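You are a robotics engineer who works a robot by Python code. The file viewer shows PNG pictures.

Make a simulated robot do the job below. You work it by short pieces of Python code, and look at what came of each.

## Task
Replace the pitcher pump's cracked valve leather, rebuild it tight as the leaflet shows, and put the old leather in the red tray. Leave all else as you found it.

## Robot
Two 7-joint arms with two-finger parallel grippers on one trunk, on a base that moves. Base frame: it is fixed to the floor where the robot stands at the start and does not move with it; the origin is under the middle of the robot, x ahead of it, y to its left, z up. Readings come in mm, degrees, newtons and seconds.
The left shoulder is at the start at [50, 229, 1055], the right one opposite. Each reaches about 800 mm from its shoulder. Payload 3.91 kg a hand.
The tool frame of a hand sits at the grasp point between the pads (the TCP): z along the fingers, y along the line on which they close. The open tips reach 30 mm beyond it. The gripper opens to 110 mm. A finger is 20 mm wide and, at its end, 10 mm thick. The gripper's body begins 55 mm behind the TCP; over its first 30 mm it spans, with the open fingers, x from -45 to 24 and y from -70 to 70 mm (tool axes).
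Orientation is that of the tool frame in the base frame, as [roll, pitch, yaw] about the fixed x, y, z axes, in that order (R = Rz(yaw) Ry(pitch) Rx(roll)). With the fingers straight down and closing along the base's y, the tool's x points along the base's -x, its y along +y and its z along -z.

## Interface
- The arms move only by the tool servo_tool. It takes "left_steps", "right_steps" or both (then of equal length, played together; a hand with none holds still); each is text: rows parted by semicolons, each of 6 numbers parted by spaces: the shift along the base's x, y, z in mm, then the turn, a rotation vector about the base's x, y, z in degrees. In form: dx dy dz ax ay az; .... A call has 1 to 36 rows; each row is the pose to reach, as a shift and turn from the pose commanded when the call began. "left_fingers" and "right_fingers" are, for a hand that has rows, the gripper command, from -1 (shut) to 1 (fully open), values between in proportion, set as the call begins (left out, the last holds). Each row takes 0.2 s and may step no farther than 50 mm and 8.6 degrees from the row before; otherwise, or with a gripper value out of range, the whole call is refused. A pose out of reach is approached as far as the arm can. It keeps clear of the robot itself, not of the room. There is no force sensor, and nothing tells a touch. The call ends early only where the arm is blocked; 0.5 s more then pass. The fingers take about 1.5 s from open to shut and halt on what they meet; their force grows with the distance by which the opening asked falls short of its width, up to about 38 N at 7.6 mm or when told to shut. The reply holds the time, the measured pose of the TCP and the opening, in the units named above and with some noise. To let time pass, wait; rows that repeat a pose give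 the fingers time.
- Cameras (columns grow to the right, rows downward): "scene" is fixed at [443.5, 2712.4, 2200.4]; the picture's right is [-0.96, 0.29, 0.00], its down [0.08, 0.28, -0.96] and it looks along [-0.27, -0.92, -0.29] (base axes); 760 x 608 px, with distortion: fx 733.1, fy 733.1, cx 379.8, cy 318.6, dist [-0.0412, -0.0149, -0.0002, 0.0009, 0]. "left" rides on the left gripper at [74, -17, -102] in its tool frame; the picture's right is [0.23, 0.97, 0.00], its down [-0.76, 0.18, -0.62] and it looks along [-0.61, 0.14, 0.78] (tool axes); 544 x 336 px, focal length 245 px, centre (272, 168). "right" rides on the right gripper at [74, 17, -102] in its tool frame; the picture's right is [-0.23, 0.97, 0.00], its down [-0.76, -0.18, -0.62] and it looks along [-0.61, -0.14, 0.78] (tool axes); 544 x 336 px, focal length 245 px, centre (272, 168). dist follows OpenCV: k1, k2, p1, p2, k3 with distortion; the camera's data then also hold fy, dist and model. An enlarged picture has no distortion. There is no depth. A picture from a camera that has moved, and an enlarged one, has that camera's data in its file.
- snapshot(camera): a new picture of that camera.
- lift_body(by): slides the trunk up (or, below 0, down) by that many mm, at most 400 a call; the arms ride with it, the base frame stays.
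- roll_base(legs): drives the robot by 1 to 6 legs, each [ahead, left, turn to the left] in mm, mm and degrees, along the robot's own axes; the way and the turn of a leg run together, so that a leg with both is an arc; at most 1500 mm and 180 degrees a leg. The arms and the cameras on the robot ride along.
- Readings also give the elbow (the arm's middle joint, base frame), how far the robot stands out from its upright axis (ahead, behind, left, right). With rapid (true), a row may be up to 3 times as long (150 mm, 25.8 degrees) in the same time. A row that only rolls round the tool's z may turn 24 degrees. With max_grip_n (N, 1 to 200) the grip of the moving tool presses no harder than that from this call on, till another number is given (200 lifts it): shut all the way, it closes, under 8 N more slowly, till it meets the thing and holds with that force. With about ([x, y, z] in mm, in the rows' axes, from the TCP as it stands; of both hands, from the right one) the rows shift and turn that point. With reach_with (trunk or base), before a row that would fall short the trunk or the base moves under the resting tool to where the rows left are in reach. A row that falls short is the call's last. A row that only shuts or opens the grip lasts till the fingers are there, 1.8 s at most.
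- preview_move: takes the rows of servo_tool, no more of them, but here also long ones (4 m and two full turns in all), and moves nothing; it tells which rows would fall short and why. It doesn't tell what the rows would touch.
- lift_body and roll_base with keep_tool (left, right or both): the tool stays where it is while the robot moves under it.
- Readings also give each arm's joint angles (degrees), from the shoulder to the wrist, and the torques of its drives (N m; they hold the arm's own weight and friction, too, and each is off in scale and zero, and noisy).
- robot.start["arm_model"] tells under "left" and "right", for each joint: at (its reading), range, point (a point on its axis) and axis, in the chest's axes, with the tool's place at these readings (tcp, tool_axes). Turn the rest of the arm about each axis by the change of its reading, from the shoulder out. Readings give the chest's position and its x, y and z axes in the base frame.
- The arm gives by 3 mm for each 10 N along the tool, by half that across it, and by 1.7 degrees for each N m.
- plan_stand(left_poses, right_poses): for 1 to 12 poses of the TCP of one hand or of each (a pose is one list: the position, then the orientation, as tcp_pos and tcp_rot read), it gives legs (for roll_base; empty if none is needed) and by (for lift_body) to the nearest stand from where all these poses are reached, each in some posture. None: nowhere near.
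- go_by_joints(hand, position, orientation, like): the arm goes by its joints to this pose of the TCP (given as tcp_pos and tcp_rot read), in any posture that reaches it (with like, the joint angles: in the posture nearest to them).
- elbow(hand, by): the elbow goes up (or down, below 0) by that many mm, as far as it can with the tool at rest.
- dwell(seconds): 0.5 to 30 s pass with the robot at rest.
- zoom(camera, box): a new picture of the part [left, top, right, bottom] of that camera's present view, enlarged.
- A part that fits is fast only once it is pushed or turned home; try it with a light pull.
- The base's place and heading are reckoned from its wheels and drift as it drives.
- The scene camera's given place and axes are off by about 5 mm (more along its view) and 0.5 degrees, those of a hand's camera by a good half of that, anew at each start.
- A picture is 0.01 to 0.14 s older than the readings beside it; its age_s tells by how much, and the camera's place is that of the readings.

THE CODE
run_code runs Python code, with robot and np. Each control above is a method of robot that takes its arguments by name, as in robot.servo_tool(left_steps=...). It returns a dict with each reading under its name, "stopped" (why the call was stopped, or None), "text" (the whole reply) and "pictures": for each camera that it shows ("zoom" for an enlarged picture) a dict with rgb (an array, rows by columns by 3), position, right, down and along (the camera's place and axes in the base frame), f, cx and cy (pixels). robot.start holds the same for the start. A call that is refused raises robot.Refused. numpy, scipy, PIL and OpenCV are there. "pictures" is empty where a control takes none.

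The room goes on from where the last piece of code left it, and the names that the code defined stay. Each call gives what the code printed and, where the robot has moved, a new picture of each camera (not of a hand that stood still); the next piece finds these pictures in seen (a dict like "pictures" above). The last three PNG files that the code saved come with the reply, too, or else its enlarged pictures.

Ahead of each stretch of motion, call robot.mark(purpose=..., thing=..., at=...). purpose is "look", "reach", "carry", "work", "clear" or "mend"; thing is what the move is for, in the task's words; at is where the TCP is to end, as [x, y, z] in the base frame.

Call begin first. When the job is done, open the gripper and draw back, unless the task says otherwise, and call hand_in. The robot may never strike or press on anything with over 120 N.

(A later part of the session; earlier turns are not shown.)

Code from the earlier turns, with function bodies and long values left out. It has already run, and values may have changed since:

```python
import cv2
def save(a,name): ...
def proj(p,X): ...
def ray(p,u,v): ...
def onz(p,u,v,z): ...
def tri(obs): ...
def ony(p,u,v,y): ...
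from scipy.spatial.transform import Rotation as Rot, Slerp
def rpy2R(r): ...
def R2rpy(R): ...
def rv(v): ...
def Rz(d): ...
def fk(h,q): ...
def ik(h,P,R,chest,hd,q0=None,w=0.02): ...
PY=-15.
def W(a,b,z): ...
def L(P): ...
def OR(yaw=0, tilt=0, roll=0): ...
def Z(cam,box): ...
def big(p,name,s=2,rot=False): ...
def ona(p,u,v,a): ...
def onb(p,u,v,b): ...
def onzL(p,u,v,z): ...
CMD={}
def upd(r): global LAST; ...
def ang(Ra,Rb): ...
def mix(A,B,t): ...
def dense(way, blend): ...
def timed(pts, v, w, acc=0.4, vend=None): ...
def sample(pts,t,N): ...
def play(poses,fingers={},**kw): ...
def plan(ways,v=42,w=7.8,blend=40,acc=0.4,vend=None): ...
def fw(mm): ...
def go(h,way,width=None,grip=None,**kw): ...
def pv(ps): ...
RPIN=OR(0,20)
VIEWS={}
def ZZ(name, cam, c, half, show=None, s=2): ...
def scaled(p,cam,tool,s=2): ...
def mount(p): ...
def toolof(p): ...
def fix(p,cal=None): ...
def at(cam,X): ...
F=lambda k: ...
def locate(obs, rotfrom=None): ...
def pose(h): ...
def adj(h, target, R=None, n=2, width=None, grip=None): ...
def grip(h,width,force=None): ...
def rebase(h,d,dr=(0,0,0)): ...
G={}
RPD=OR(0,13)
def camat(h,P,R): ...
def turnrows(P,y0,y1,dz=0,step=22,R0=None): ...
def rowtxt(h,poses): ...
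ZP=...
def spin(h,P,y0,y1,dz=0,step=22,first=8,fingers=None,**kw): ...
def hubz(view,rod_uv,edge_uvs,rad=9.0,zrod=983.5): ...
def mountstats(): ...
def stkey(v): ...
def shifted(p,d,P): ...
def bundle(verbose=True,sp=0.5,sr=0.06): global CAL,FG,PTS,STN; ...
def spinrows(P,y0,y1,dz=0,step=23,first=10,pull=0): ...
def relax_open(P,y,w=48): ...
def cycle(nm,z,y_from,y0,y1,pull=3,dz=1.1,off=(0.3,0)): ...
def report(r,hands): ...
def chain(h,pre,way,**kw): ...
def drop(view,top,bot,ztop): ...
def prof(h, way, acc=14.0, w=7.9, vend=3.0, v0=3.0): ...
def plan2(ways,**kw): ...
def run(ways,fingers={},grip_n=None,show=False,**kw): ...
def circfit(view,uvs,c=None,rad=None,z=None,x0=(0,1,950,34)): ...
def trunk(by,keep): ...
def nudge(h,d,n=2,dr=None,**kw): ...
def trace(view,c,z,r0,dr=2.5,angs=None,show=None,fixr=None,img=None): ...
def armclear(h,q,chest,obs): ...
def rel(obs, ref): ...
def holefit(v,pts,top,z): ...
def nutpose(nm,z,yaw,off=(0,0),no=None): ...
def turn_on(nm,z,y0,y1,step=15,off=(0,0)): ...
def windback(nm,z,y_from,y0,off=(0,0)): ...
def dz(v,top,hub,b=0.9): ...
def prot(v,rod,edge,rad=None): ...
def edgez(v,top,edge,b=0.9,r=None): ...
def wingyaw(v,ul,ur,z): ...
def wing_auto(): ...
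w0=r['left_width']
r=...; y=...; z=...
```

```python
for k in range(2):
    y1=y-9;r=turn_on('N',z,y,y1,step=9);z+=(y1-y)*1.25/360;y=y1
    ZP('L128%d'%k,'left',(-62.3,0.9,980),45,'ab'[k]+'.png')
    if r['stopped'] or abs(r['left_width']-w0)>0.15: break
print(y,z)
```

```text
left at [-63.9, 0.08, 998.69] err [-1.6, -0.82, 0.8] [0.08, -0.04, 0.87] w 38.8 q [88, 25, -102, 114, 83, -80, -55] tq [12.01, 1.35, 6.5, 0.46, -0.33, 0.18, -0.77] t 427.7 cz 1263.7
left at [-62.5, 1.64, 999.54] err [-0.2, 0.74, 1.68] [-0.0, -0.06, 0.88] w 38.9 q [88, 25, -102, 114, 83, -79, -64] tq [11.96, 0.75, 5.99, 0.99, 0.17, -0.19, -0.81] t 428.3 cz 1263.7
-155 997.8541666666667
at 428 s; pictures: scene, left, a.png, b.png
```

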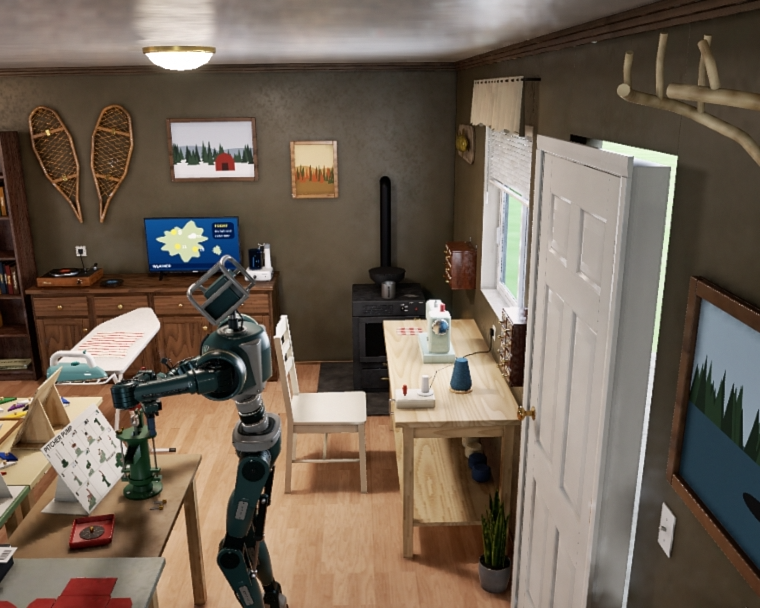

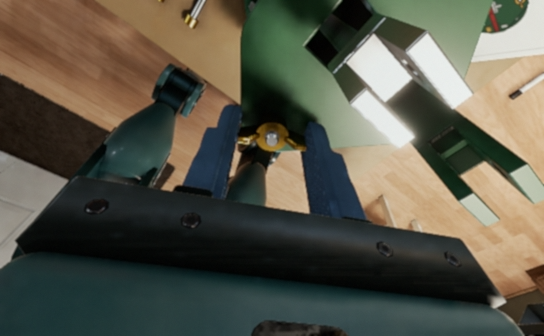

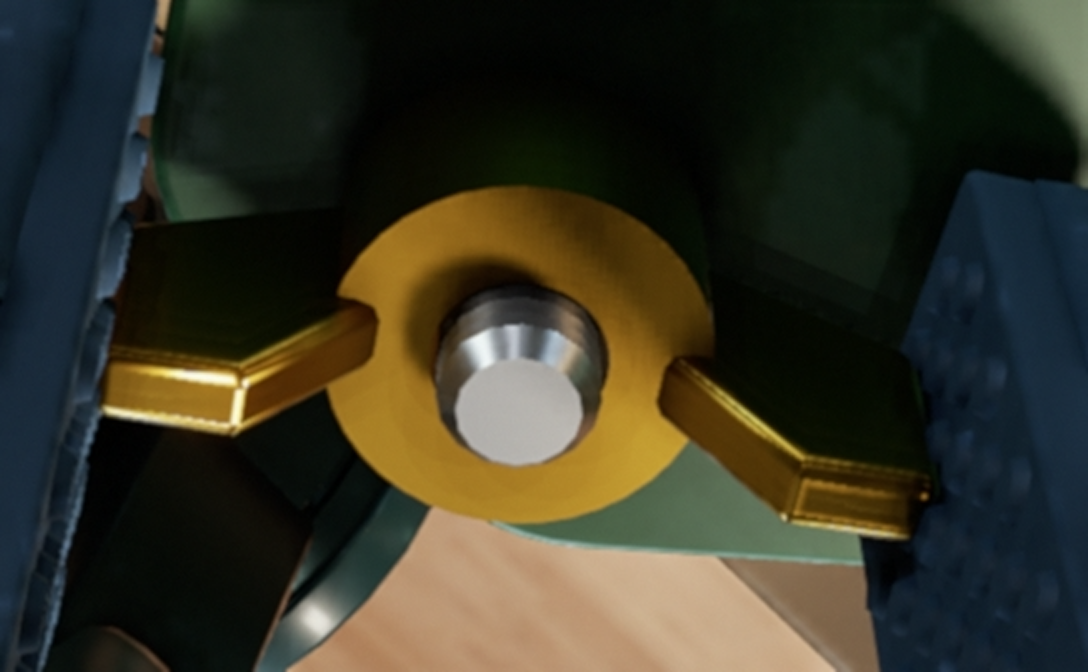

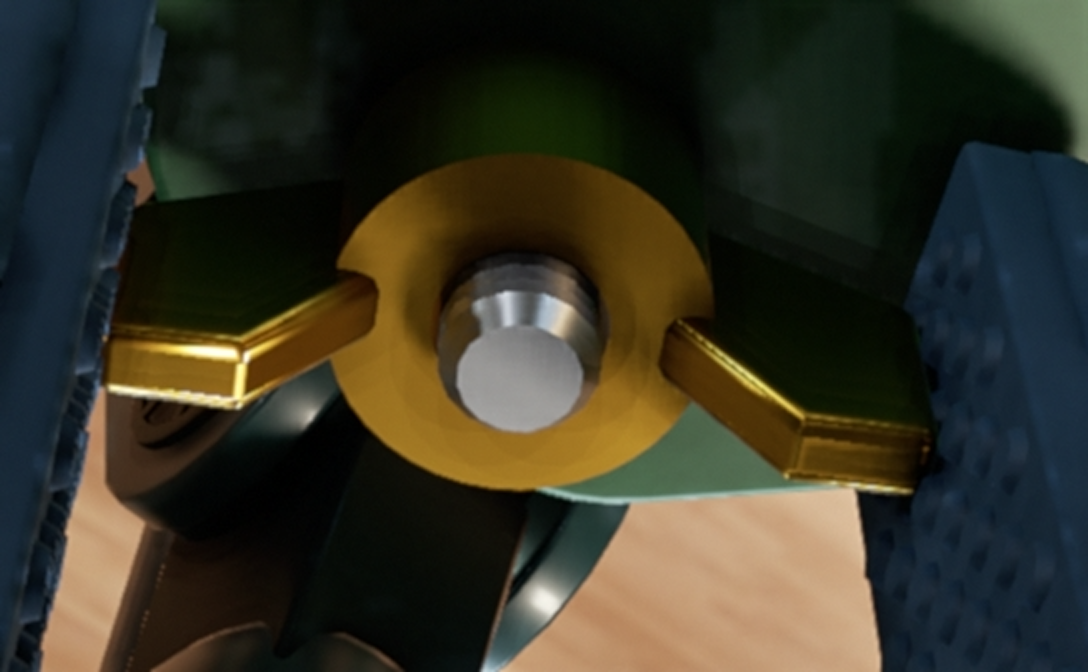

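```python
robot.mark(purpose='clear',thing='wing nut',at=W(-35,115,1060).round(0).tolist())
r=play({'left':[CMD['left']]*2},{'left':fw(50)})
r=run({'left':[(W(-62.5,1,1048),OR(-150,0),22,15),(W(-62,60,1056),OR(-115,0),35,25),(W(-35,115,1060),OR(-88,0),30,0)]},acc=10,v0=8,vend=5,show=True)
for k in ('handle','handle_cmd','handle_up'): print(k,L(G[k][0]).round(2),(Rz(PY).T@np.degrees(Rot.from_matrix(G[k][1]@OR(90,60,180).T).as_rotvec())).round(2))
for n in ('R10f','R11f','L10f','L11f','S11','S12'):
    v=VIEWS[n];print(n,v['f'],v['cx'],v['cy'],L(toolof(v)[0]).round(1) if v['cam']!='scene' else '')
save(VIEWS['R11f']['rgb'],'a.png');save(VIEWS['S11']['rgb'],'b.png');save(VIEWS['S12']['rgb'],'c.png')
```

```text
left at [-61.45, 0.96, 998.69] err [0.85, 0.06, 0.83] [0.1, -0.03, -0.19] w 49.6 q [88, 25, -102, 114, 83, -79, -65] tq [12.01, 0.85, 6.32, -0.08, 0.05, -0.04, -0.29] t 429.0 cz 1263.7
left [[-62, 1, 1010], [-62, 1, 1030], [-62, 4, 1044], [-62, 14, 1050], [-62, 27, 1051], [-62, 40, 1053], [-61, 53, 1055], [-57, 67, 1056], [-51, 82, 1058], [-44, 97, 1059], [-38, 109, 1060], [-35, 115, 1060]]
left at [-35.1, 116.67, 1060.87] err [-0.1, 1.67, 0.87] [0.0, 0.09, 0.07] w 49.6 q [96, 47, -98, 119, 92, -85, -16] tq [10.67, 0.77, 6.11, -0.86, 0.01, -0.13, -0.24] t 431.7 cz 1258.0
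handle [   0.1  -70.7 1089.3] [-0.1 -0.1 -0.1]
handle_cmd [   0.1  -70.  1090. ] [0. 0. 0.]
handle_up [  -0.8  -69.7 1129.9] [-0.1 -0.1 -0.1]
R10f 1901.8 544.0 553.6 [  -0.   -70.5 1089.5]
R11f 1901.8 544.0 553.6 [   0.1  -70.6 1089.4]
L10f 1901.8 544.0 553.6 [-122.5  146.1  750.8]
L11f 1901.8 831.6 553.6 [-122.5  146.   750.8]
S11 9734.7 3612.5 -891.9 
S12 9749.5 3616.8 -840.2
at 432 s; pictures: scene, left, a.png, b.png, c.png
```

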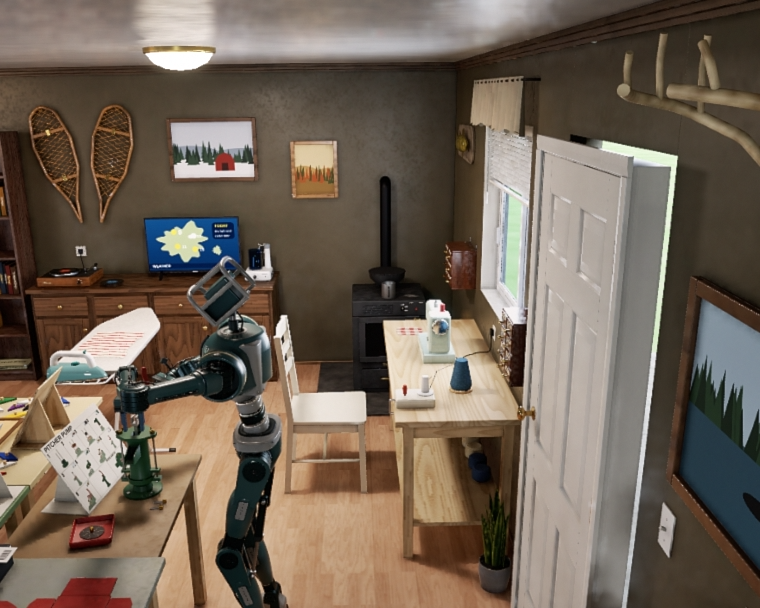

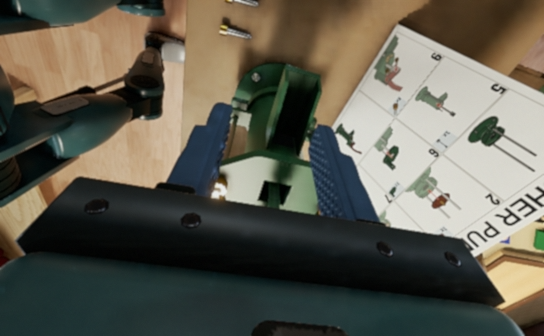

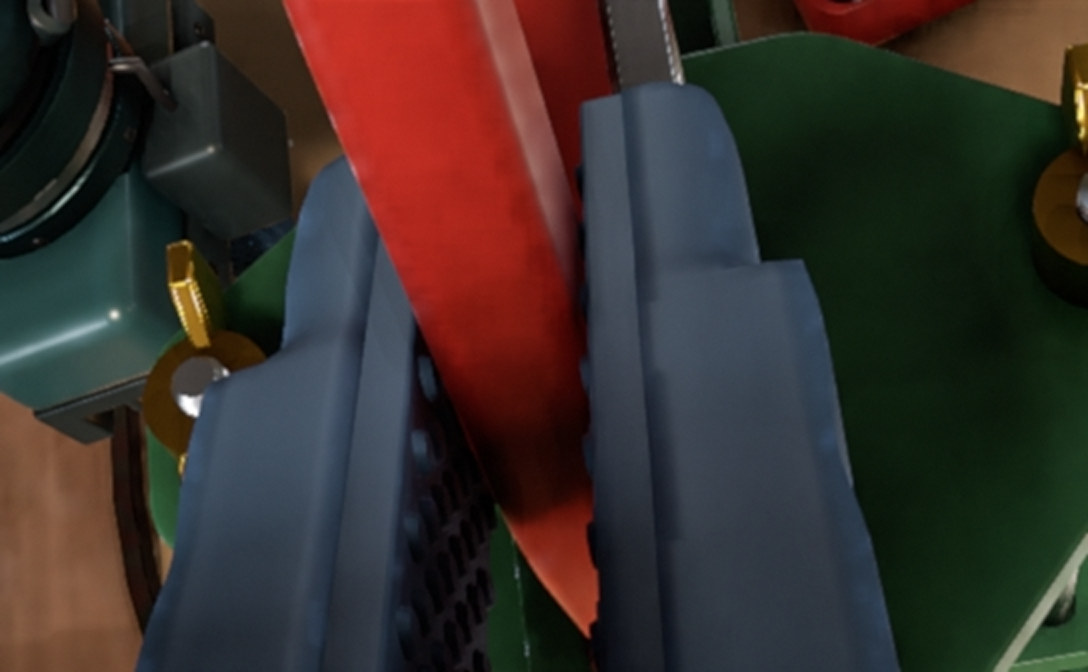

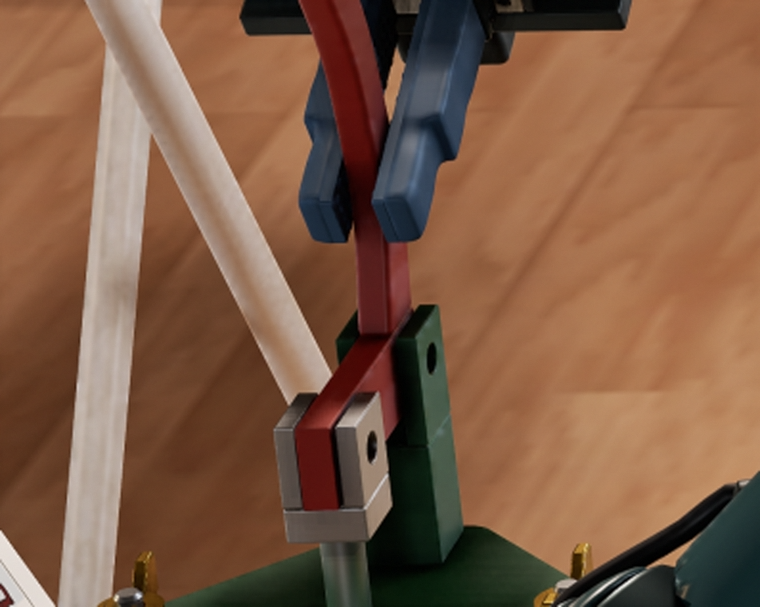

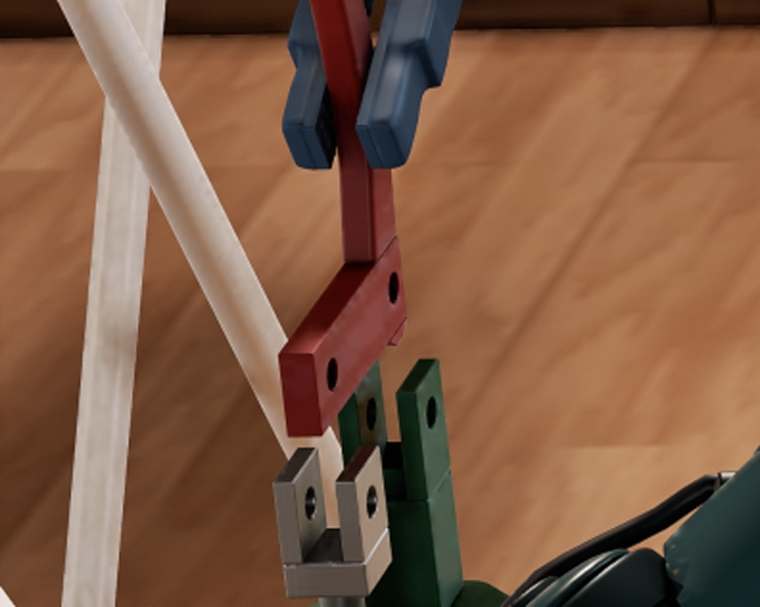

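```python
for k in ('pin1','pin1_down','pin2','pin2_down'): print(k,L(G[k][0]).round(2))
robot.mark(purpose='reach',thing='pin',at=W(-123.7,100.7,751.3).round(0).tolist())
r=run({'left':[(W(-112,125,1010),OR(-30,8),40,50),(W(-130,101,880),RPD,42,40),(W(-130,100.7,780),RPD,28,0)]},fingers={'left':30},acc=10,v0=8,vend=5,show=True)
if r:
    ZP('L130f','left',(-112,100.7,727),60,'a.png')
    save(VIEWS['L7f']['rgb'],'b.png');print(L(toolof(VIEWS['L7f'])[0]))
```

```text
pin1 [ -33.3    0.1 1046.1]
pin1_down [-123.8  100.7  751.4]
pin2 [ -34.3  -59.2 1046.3]
pin2_down [-122.5  146.1  750.9]
left [[-40, 116, 1057], [-48, 117, 1051], [-58, 118, 1045], [-68, 119, 1039], [-78, 121, 1032], [-88, 121, 1024], [-97, 122, 1014], [-105, 121, 1002], [-113, 120, 985], [-119, 116, 961], [-123, 110, 929], [-127, 104, 895], [-130, 101, 858], [-130, 101, 830], [-130, 101, 805], [-130, 101, 788], [-130, 101, 780]]
left at [-129.12, 101.91, 780.18] err [0.88, 1.21, 0.18] [0.03, 0.13, -0.27] w 29.7 q [54, 40, -114, 115, 27, -66, 98] tq [8.05, 3.51, 4.06, 3.11, -0.14, 0.02, -0.28] t 435.5 cz 1258.4
[-124.   100.6  751.2]
at 436 s; pictures: scene, left, a.png, b.png
```

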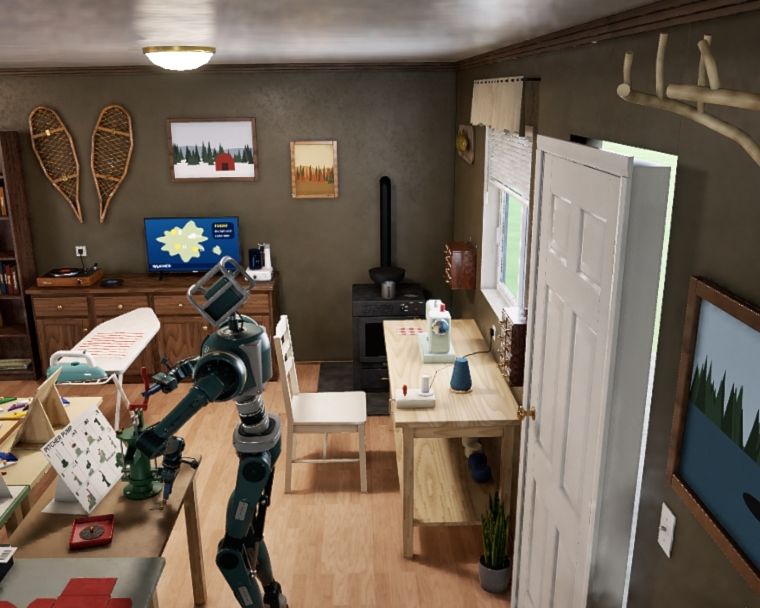

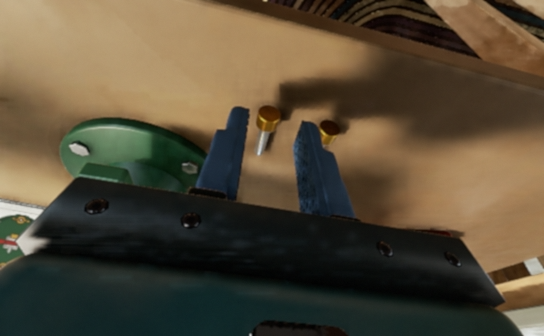

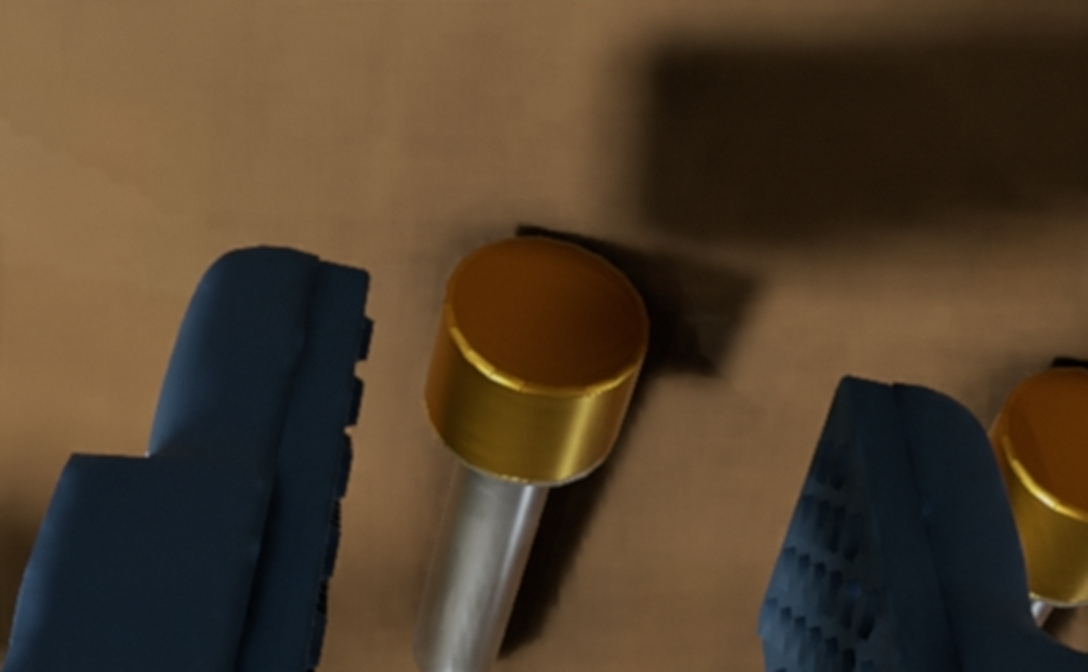

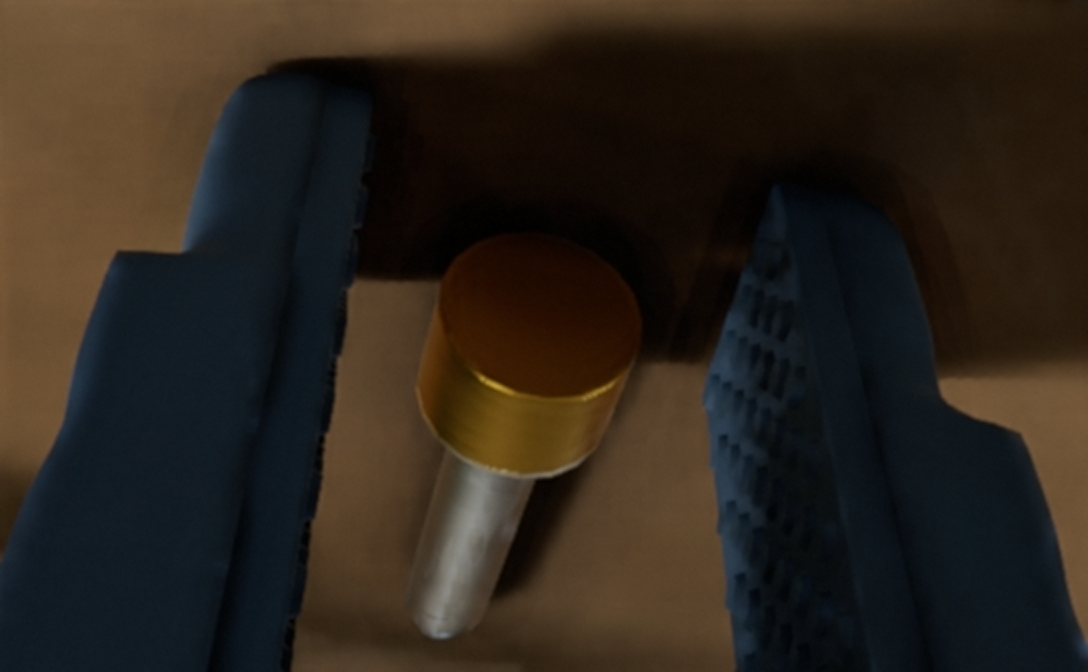

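```python
h1=onzL(F('L130f'),546,314,728.2);h0=onzL(F('L7f'),540,314,728.2);print(h1,h0)
print(onzL(F('L130f'),502,490,727.5),onzL(F('L130f'),457,665,725),onzL(F('L7f'),488,480,727.5),onzL(F('L7f'),440,625,725))
d=h1-h0
r=run({'left':[(W(-124.0+d[0]-0.4,100.6+d[1]-0.6,751.0),RPD,12,0)]},acc=6,v0=5,vend=3)
ZZ('L131f','left',(272,140),70,'a.png');print(VIEWS['L131f']['f'],VIEWS['L131f']['cx'],VIEWS['L131f']['cy'],VIEWS['L7f']['f'],VIEWS['L7f']['cx'],VIEWS['L7f']['cy'])
```

```text
[-114.8  100.1  728.2] [-115.7  100.7  728.2]
[-95.3 100.4 727.5] [-70.3 101.  725. ] [-94.4 100.8 727.5] [-69. 101. 725.]
left at [-123.51, 100.37, 752.87] err [0.01, 1.0, 1.87] [0.13, 0.21, -0.28] w 29.7 q [52, 38, -114, 108, 26, -62, 98] tq [7.82, 2.45, 4.36, 2.76, -0.21, -0.01, -0.26] t 436.6 cz 1257.4
1901.8 544.0 553.6 1901.8 544.0 553.6
at 437 s; pictures: scene, left, a.png
```

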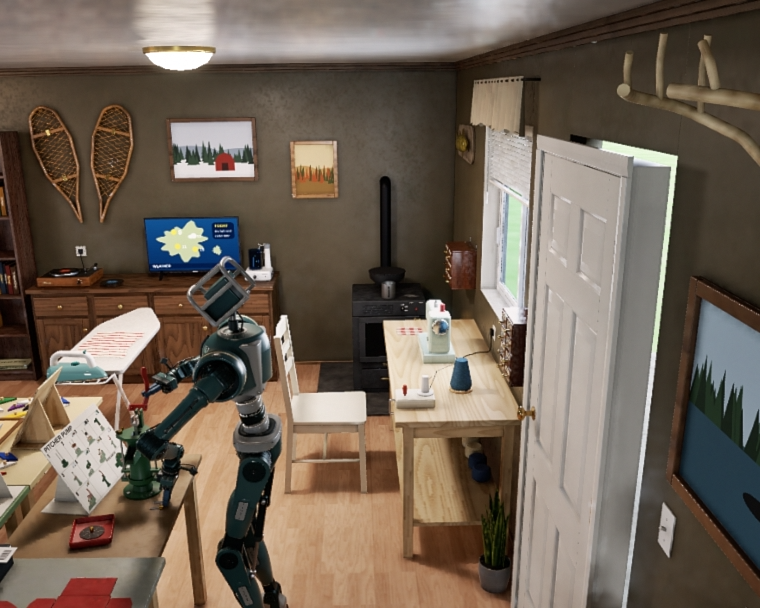

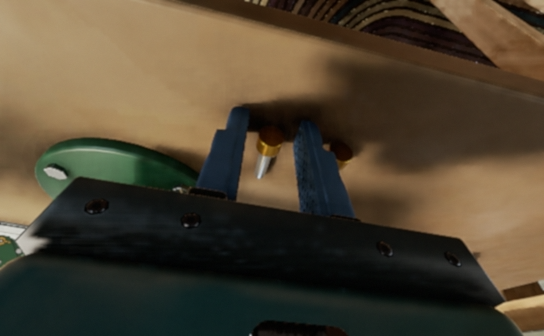

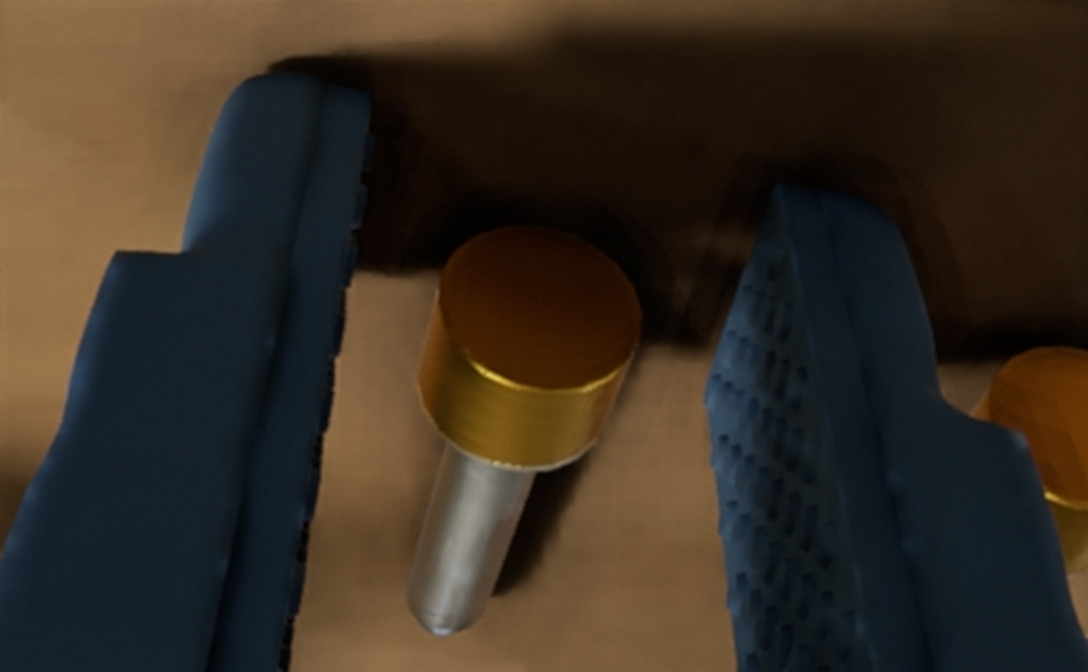

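```python
r=play({'left':[(CMD['left'][0]+[0,0,-0.6],RPD)]*3},{'left':-1})
G['pin1b']=pose('left')
ZZ('L132f','left',(272,140),70,'a.png')
robot.mark(purpose='carry',thing='pin',at=W(-80,0.3,1046).round(0).tolist())
r=run({'left':[(W(-128,101,860),RPD,35,40),(W(-108,105,1020),OR(0,17),42,40),(W(-92,30,1046),RPIN,35,20),(W(-82,0.3,1046),RPIN,15,0)]},acc=8,v0=6,vend=3,show=True)
if r:
    ZZ('L133f','left',(272,140),70,'b.png')
    ZP('R133a','right',(-25,0,1025),60,'c.png')
```

```text
left at [-123.34, 99.8, 751.51] err [0.19, 0.42, 1.11] [0.09, 0.24, 0.23] w 14.6 q [52, 38, -114, 108, 26, -63, 98] tq [8.04, 2.82, 4.09, 2.8, -0.13, -0.02, -0.25] t 437.8 cz 1257.4
left [[-124, 99, 759], [-124, 100, 774], [-125, 100, 797], [-127, 101, 827], [-126, 101, 865], [-122, 102, 904], [-117, 103, 944], [-113, 104, 978], [-109, 100, 1005], [-105, 87, 1023], [-99, 63, 1035], [-93, 37, 1043], [-88, 18, 1046], [-84, 6, 1046], [-82, 0, 1046]]
left at [-82.77, 1.41, 1047.12] err [-0.77, 1.11, 1.12] [0.01, 0.09, 0.11] w 14.6 q [84, 25, -92, 131, 64, -96, 105] tq [10.05, 2.09, 5.98, 0.43, -0.36, -0.05, -0.28] t 441.3 cz 1257.4
at 441 s; pictures: scene, left, a.png, b.png, c.png
```

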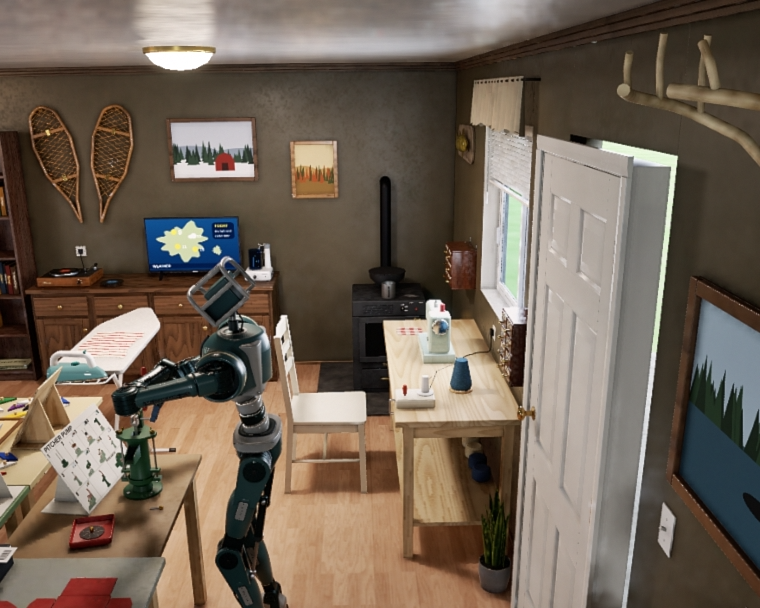

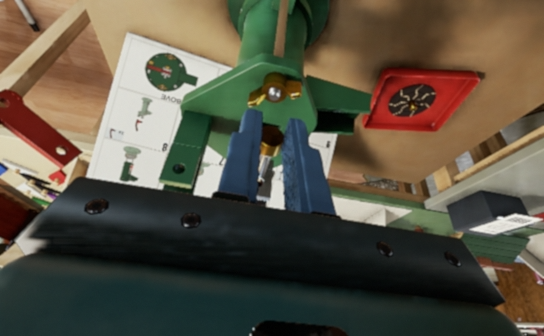

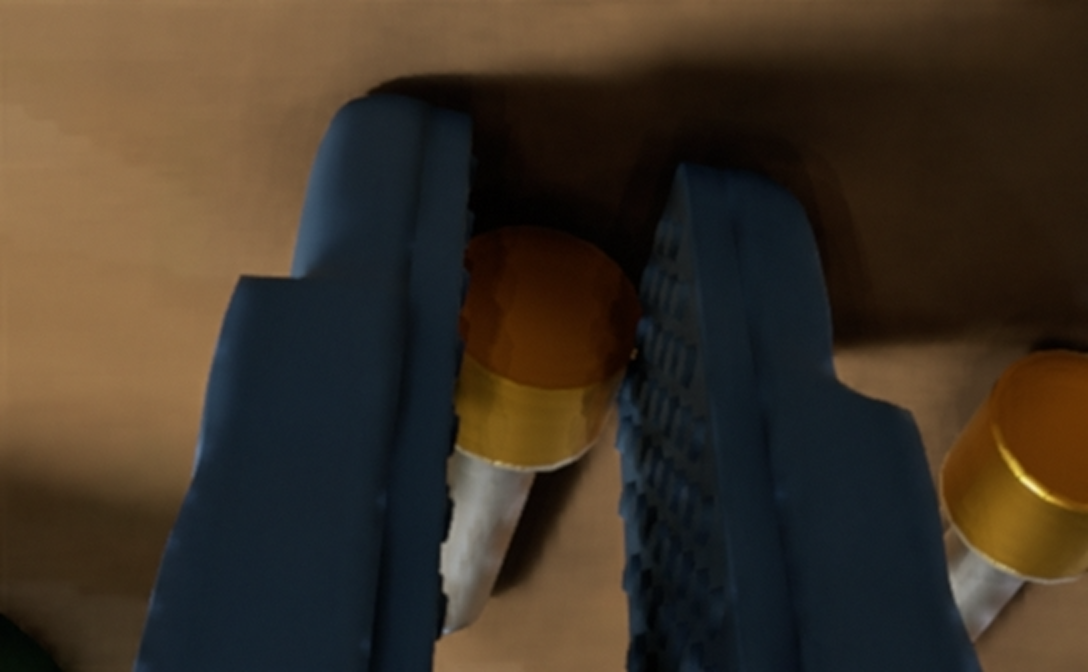

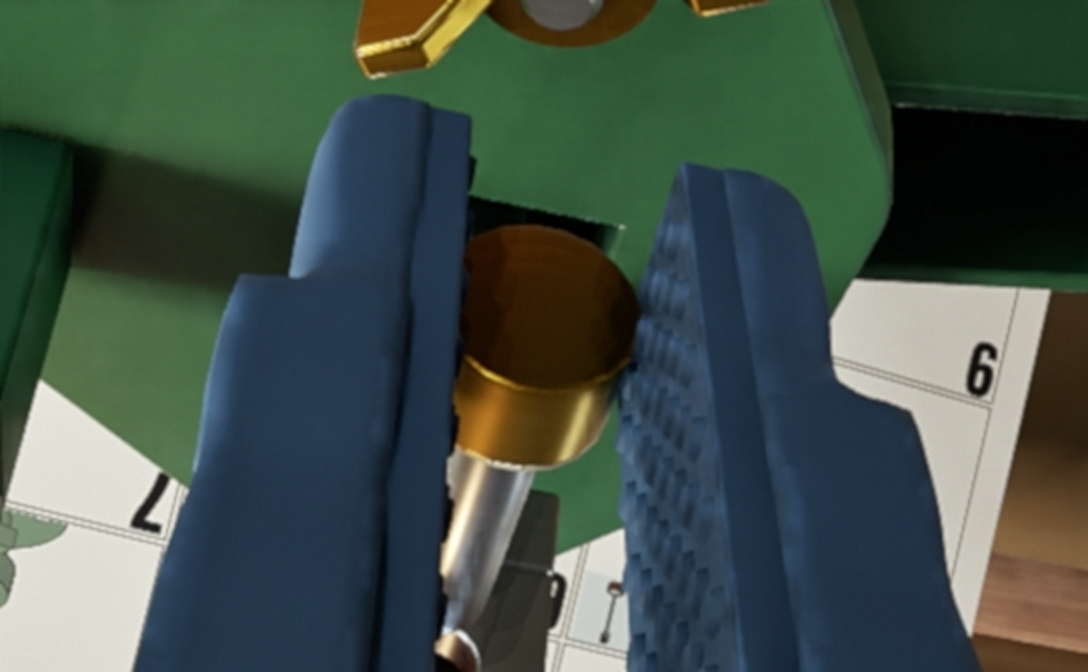

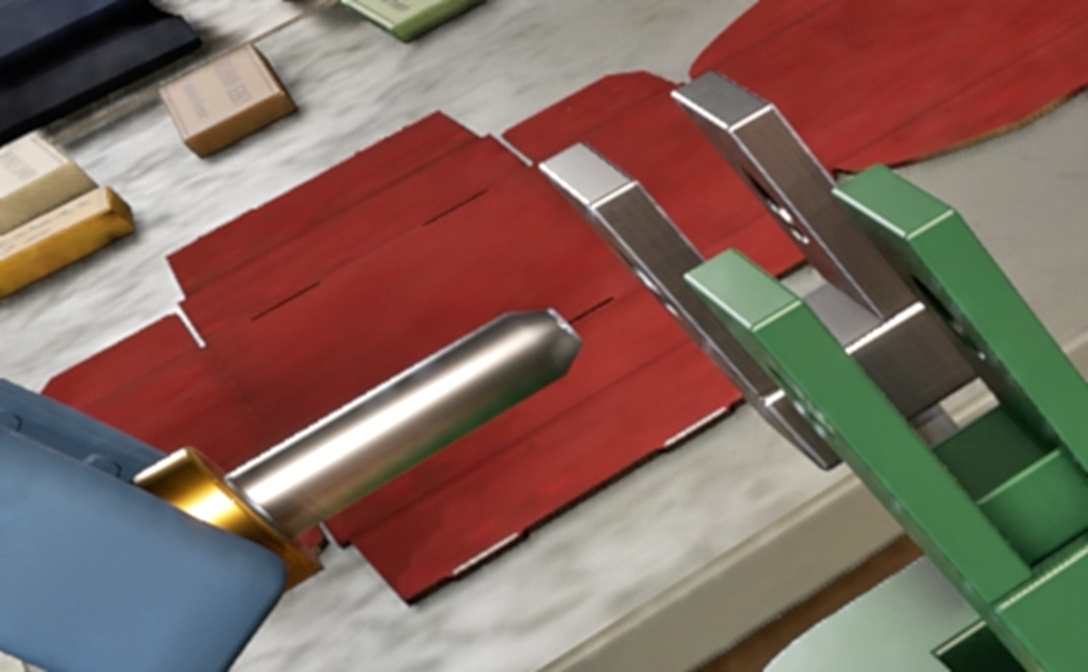

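```python
p=F('R133a')
print('pin',onb(p,565,327,1.4),onb(p,258,505,1.4),'hole',ona(p,655,293,-11.3),onb(p,655,293,1.3))
print('plunger',[onb(p,u,v,-10.7).round(2) for u,v in ((589,208),(637,183),(729,130),(775,107))])
print('plunger back',[onb(p,u,v,13.3).round(2) for u,v in ((540,165),(583,143),(672,93),(714,72))])
print('bearer',[onb(p,u,v,-70.7).round(2) for u,v in ((753,330),(803,303),(907,238),(956,213))])
print('bearer back',[onb(p,u,v,-46.7).round(2) for u,v in ((686,275),(733,249),(836,187),(881,165))])
p=F('R13b')
print('orig plunger',[onb(p,u,v,-10.7).round(2) for u,v in ((125,219),(171,193),(262,143),(304,118))])
print('orig bearer',[onb(p,u,v,-70.7).round(2) for u,v in ((279,336),(328,308),(427,247),(473,221))])
ZZ('R133h','right',(272,140),70,'a.png')
ZZ('S133','scene',(138,404),28,'b.png',1)
```

```text
pin [ -22.7    1.4 1024.7] [ -60.3    1.4 1024.6] hole [ -11.3   25.5 1016.4] [ -12.4    1.3 1023.1]
plunger [array([ -12.2,  -10.7, 1036.6]), array([  -6.4,  -10.7, 1036.4]), array([   5.3,  -10.7, 1036.5]), array([  11. ,  -10.7, 1036.3])]
plunger back [array([ -11.9,   13.3, 1036.7]), array([  -6.5,   13.3, 1036.5]), array([   5.2,   13.3, 1036.6]), array([  10.7,   13.3, 1036.4])]
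bearer [array([ -11.2,  -70.7, 1036.4]), array([  -5.9,  -70.7, 1036.2]), array([   6. ,  -70.7, 1036.4]), array([  11.4,  -70.7, 1036.1])]
bearer back [array([ -11.1,  -46.7, 1036.4]), array([  -5.8,  -46.7, 1036.3]), array([   6.5,  -46.7, 1036.5]), array([  11.7,  -46.7, 1036.2])]
orig plunger [array([ -11.9,  -10.7, 1037.2]), array([  -6. ,  -10.7, 1037.2]), array([   5.8,  -10.7, 1037.1]), array([  11.5,  -10.7, 1037.2])]
orig bearer [array([ -11.2,  -70.7, 1037.1]), array([  -5.6,  -70.7, 1037. ]), array([   6. ,  -70.7, 1037.1]), array([  11.4,  -70.7, 1037. ])]
at 441 s; pictures: a.png, b.png
```

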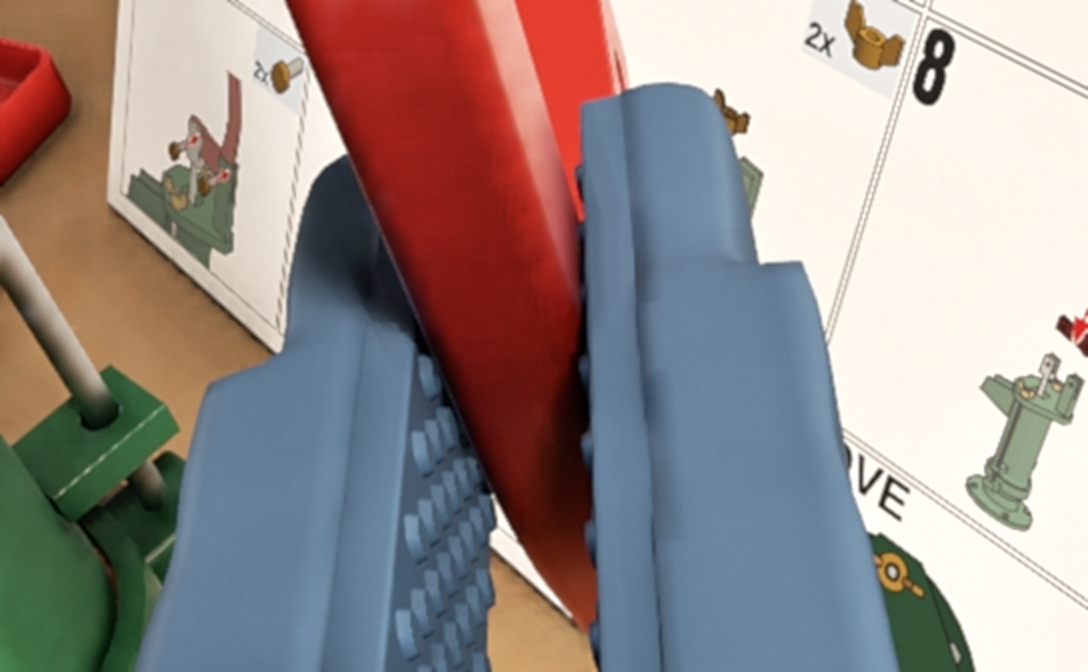

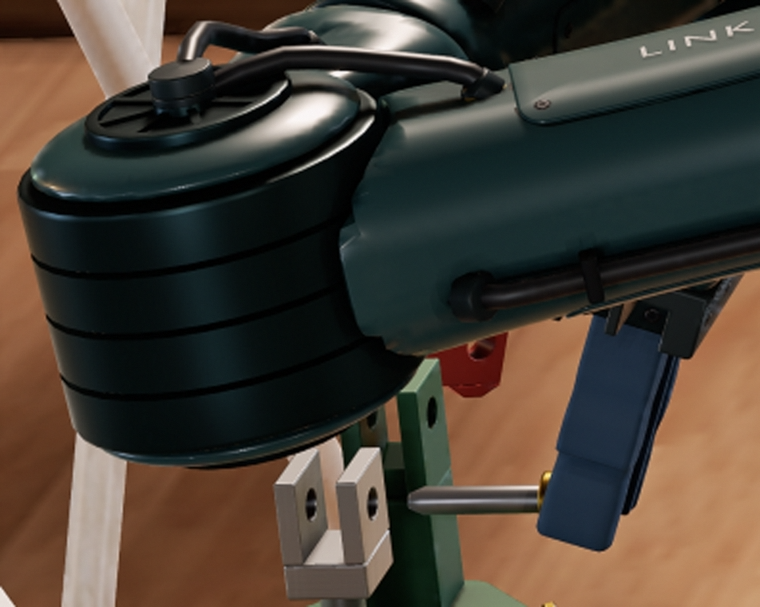

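```python
RH=OR(90,60,180)
RH2=Rz(0.5)@RH
robot.mark(purpose='carry',thing='handle',at=W(0.3,-70.7,1089.3).round(0).tolist())
r=run({'right':[(W(4,-195,1135),RH2,35,40),(W(0.3,-70.5,1140),RH2,28,12),(W(0.3,-70.5,1122),RH2,8,0)]},acc=7,v0=5,vend=3,show=True)
if r:
    ZZ('R134f','right',(290,110),70,'a.png')
    ZZ('S134','scene',(138,408),28,'b.png',1)
    ZP('L134f','left',(-5,-45,1035),70,'c.png')
```

```text
right [[15, -262, 1030], [14, -256, 1040], [12, -246, 1054], [10, -235, 1072], [9, -224, 1090], [7, -212, 1108], [5, -194, 1125], [3, -170, 1135], [2, -143, 1137], [2, -117, 1138], [1, -95, 1139], [1, -80, 1139], [0, -71, 1135], [0, -70, 1127], [0, -70, 1122]]
right at [-1.08, -70.84, 1120.42] err [-1.38, -0.34, -1.58] [0.13, 0.16, 0.04] w 9.6 q [78, 48, -83, 111, -60, 41, -45] tq [12.55, 0.71, 8.26, 1.24, 0.71, -1.24, -0.17] t 444.7 cz 1256.7
at 445 s; pictures: scene, right, a.png, b.png, c.png
```

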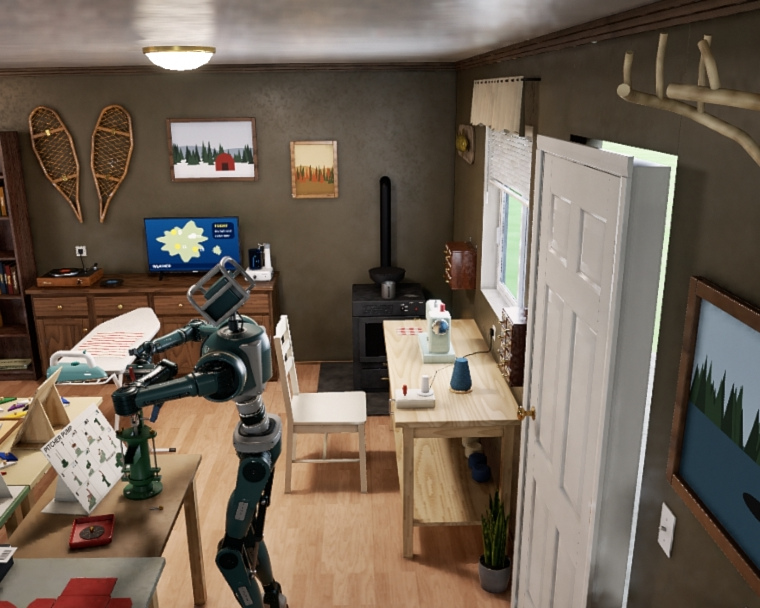

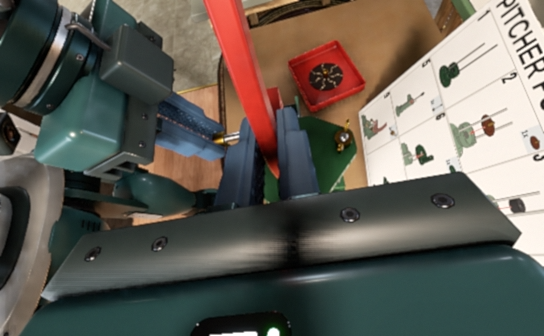

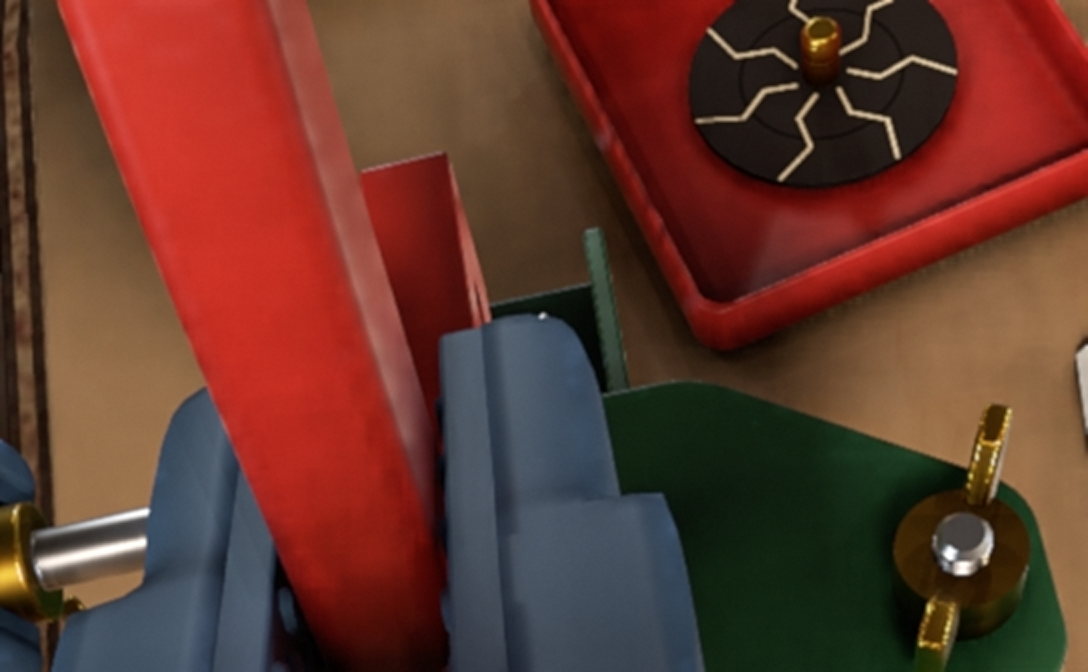

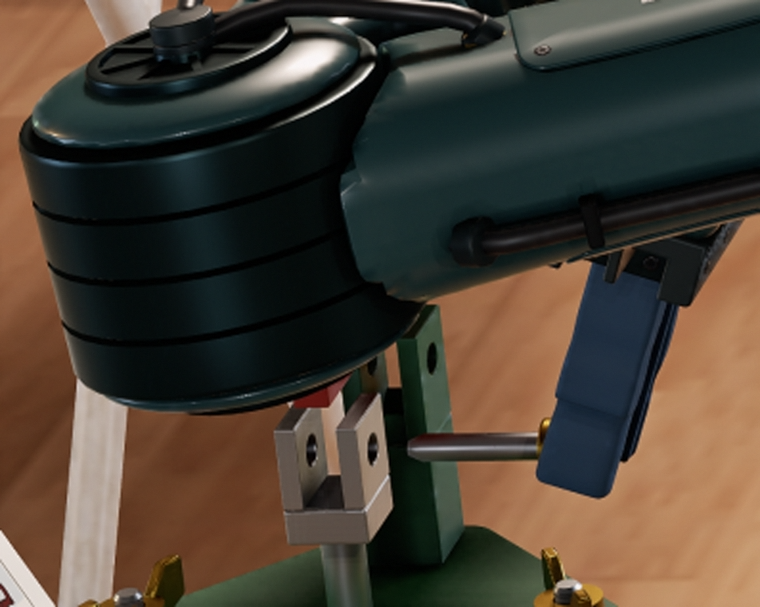

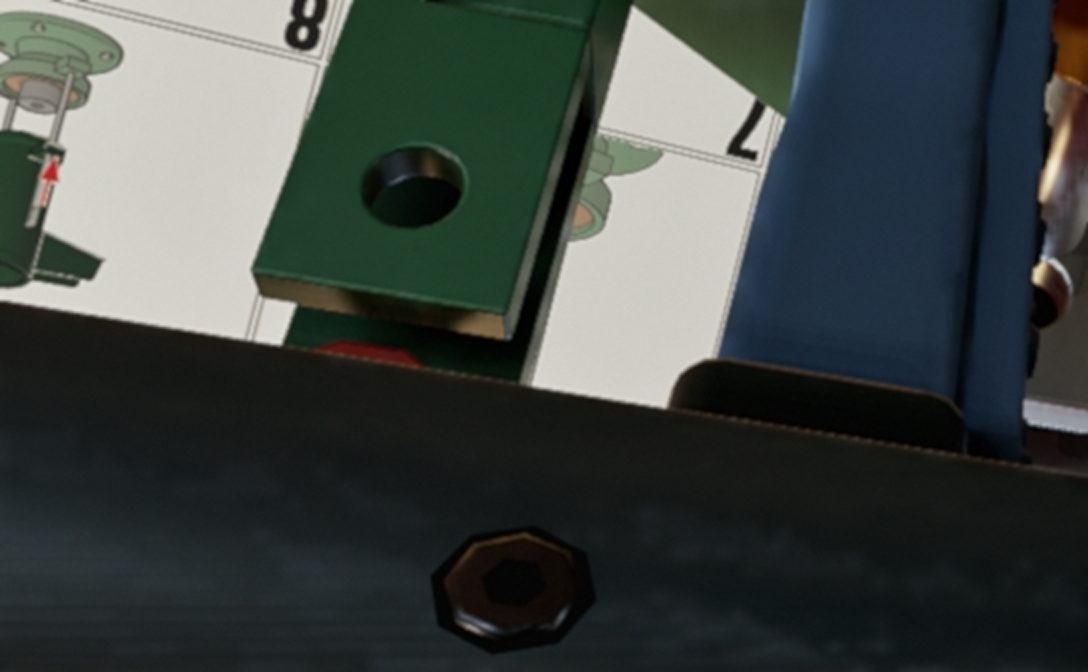

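```python
ZZ('S134z','scene',(134.5,415),10,'a.png',1)
p=F('R134f');print('rod F from right',onzL(p,963,538,982.4))
p=F('R11f');print('orig: rod N', onzL(p,200,385,982.4))
v=VIEWS['S134z'];print(v['f'],v['cx'],v['cy'])
```

```text
rod F from right [ 60.3  -0.2 982.4]
orig: rod N [-61.2  -1.5 982.4]
10814.5 4030.5 -1128.0
at 445 s; pictures: a.png
```

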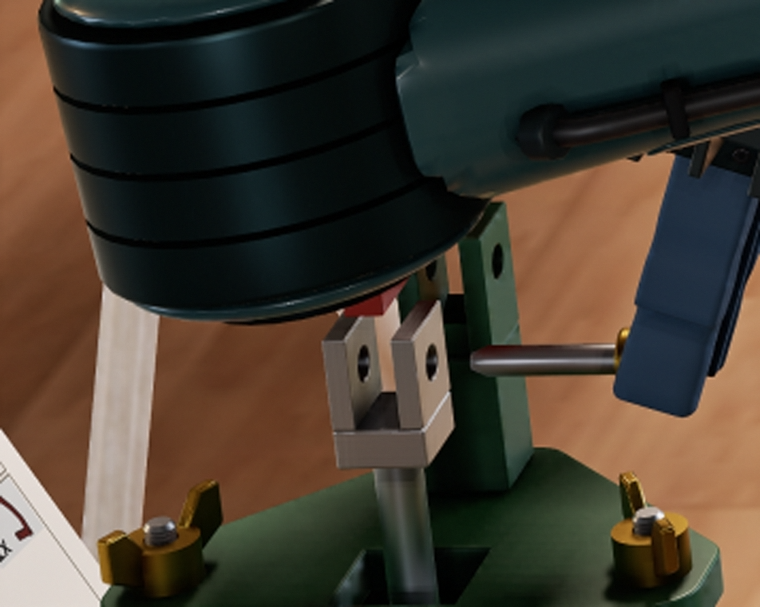

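```python
def crop(v,box,s,fn):
    im=VIEWS[v]['rgb'][box[1]:box[3],box[0]:box[2]]
    save(cv2.resize(im,None,fx=s,fy=s,interpolation=cv2.INTER_CUBIC),fn)
crop('S134z',(310,280,460,380),7,'a.png')
crop('S12',(260,410,410,510),7,'b.png')
crop('S11',(260,380,410,530),5,'c.png')
```

```text
at 445 s; pictures: a.png, b.png, c.png
```

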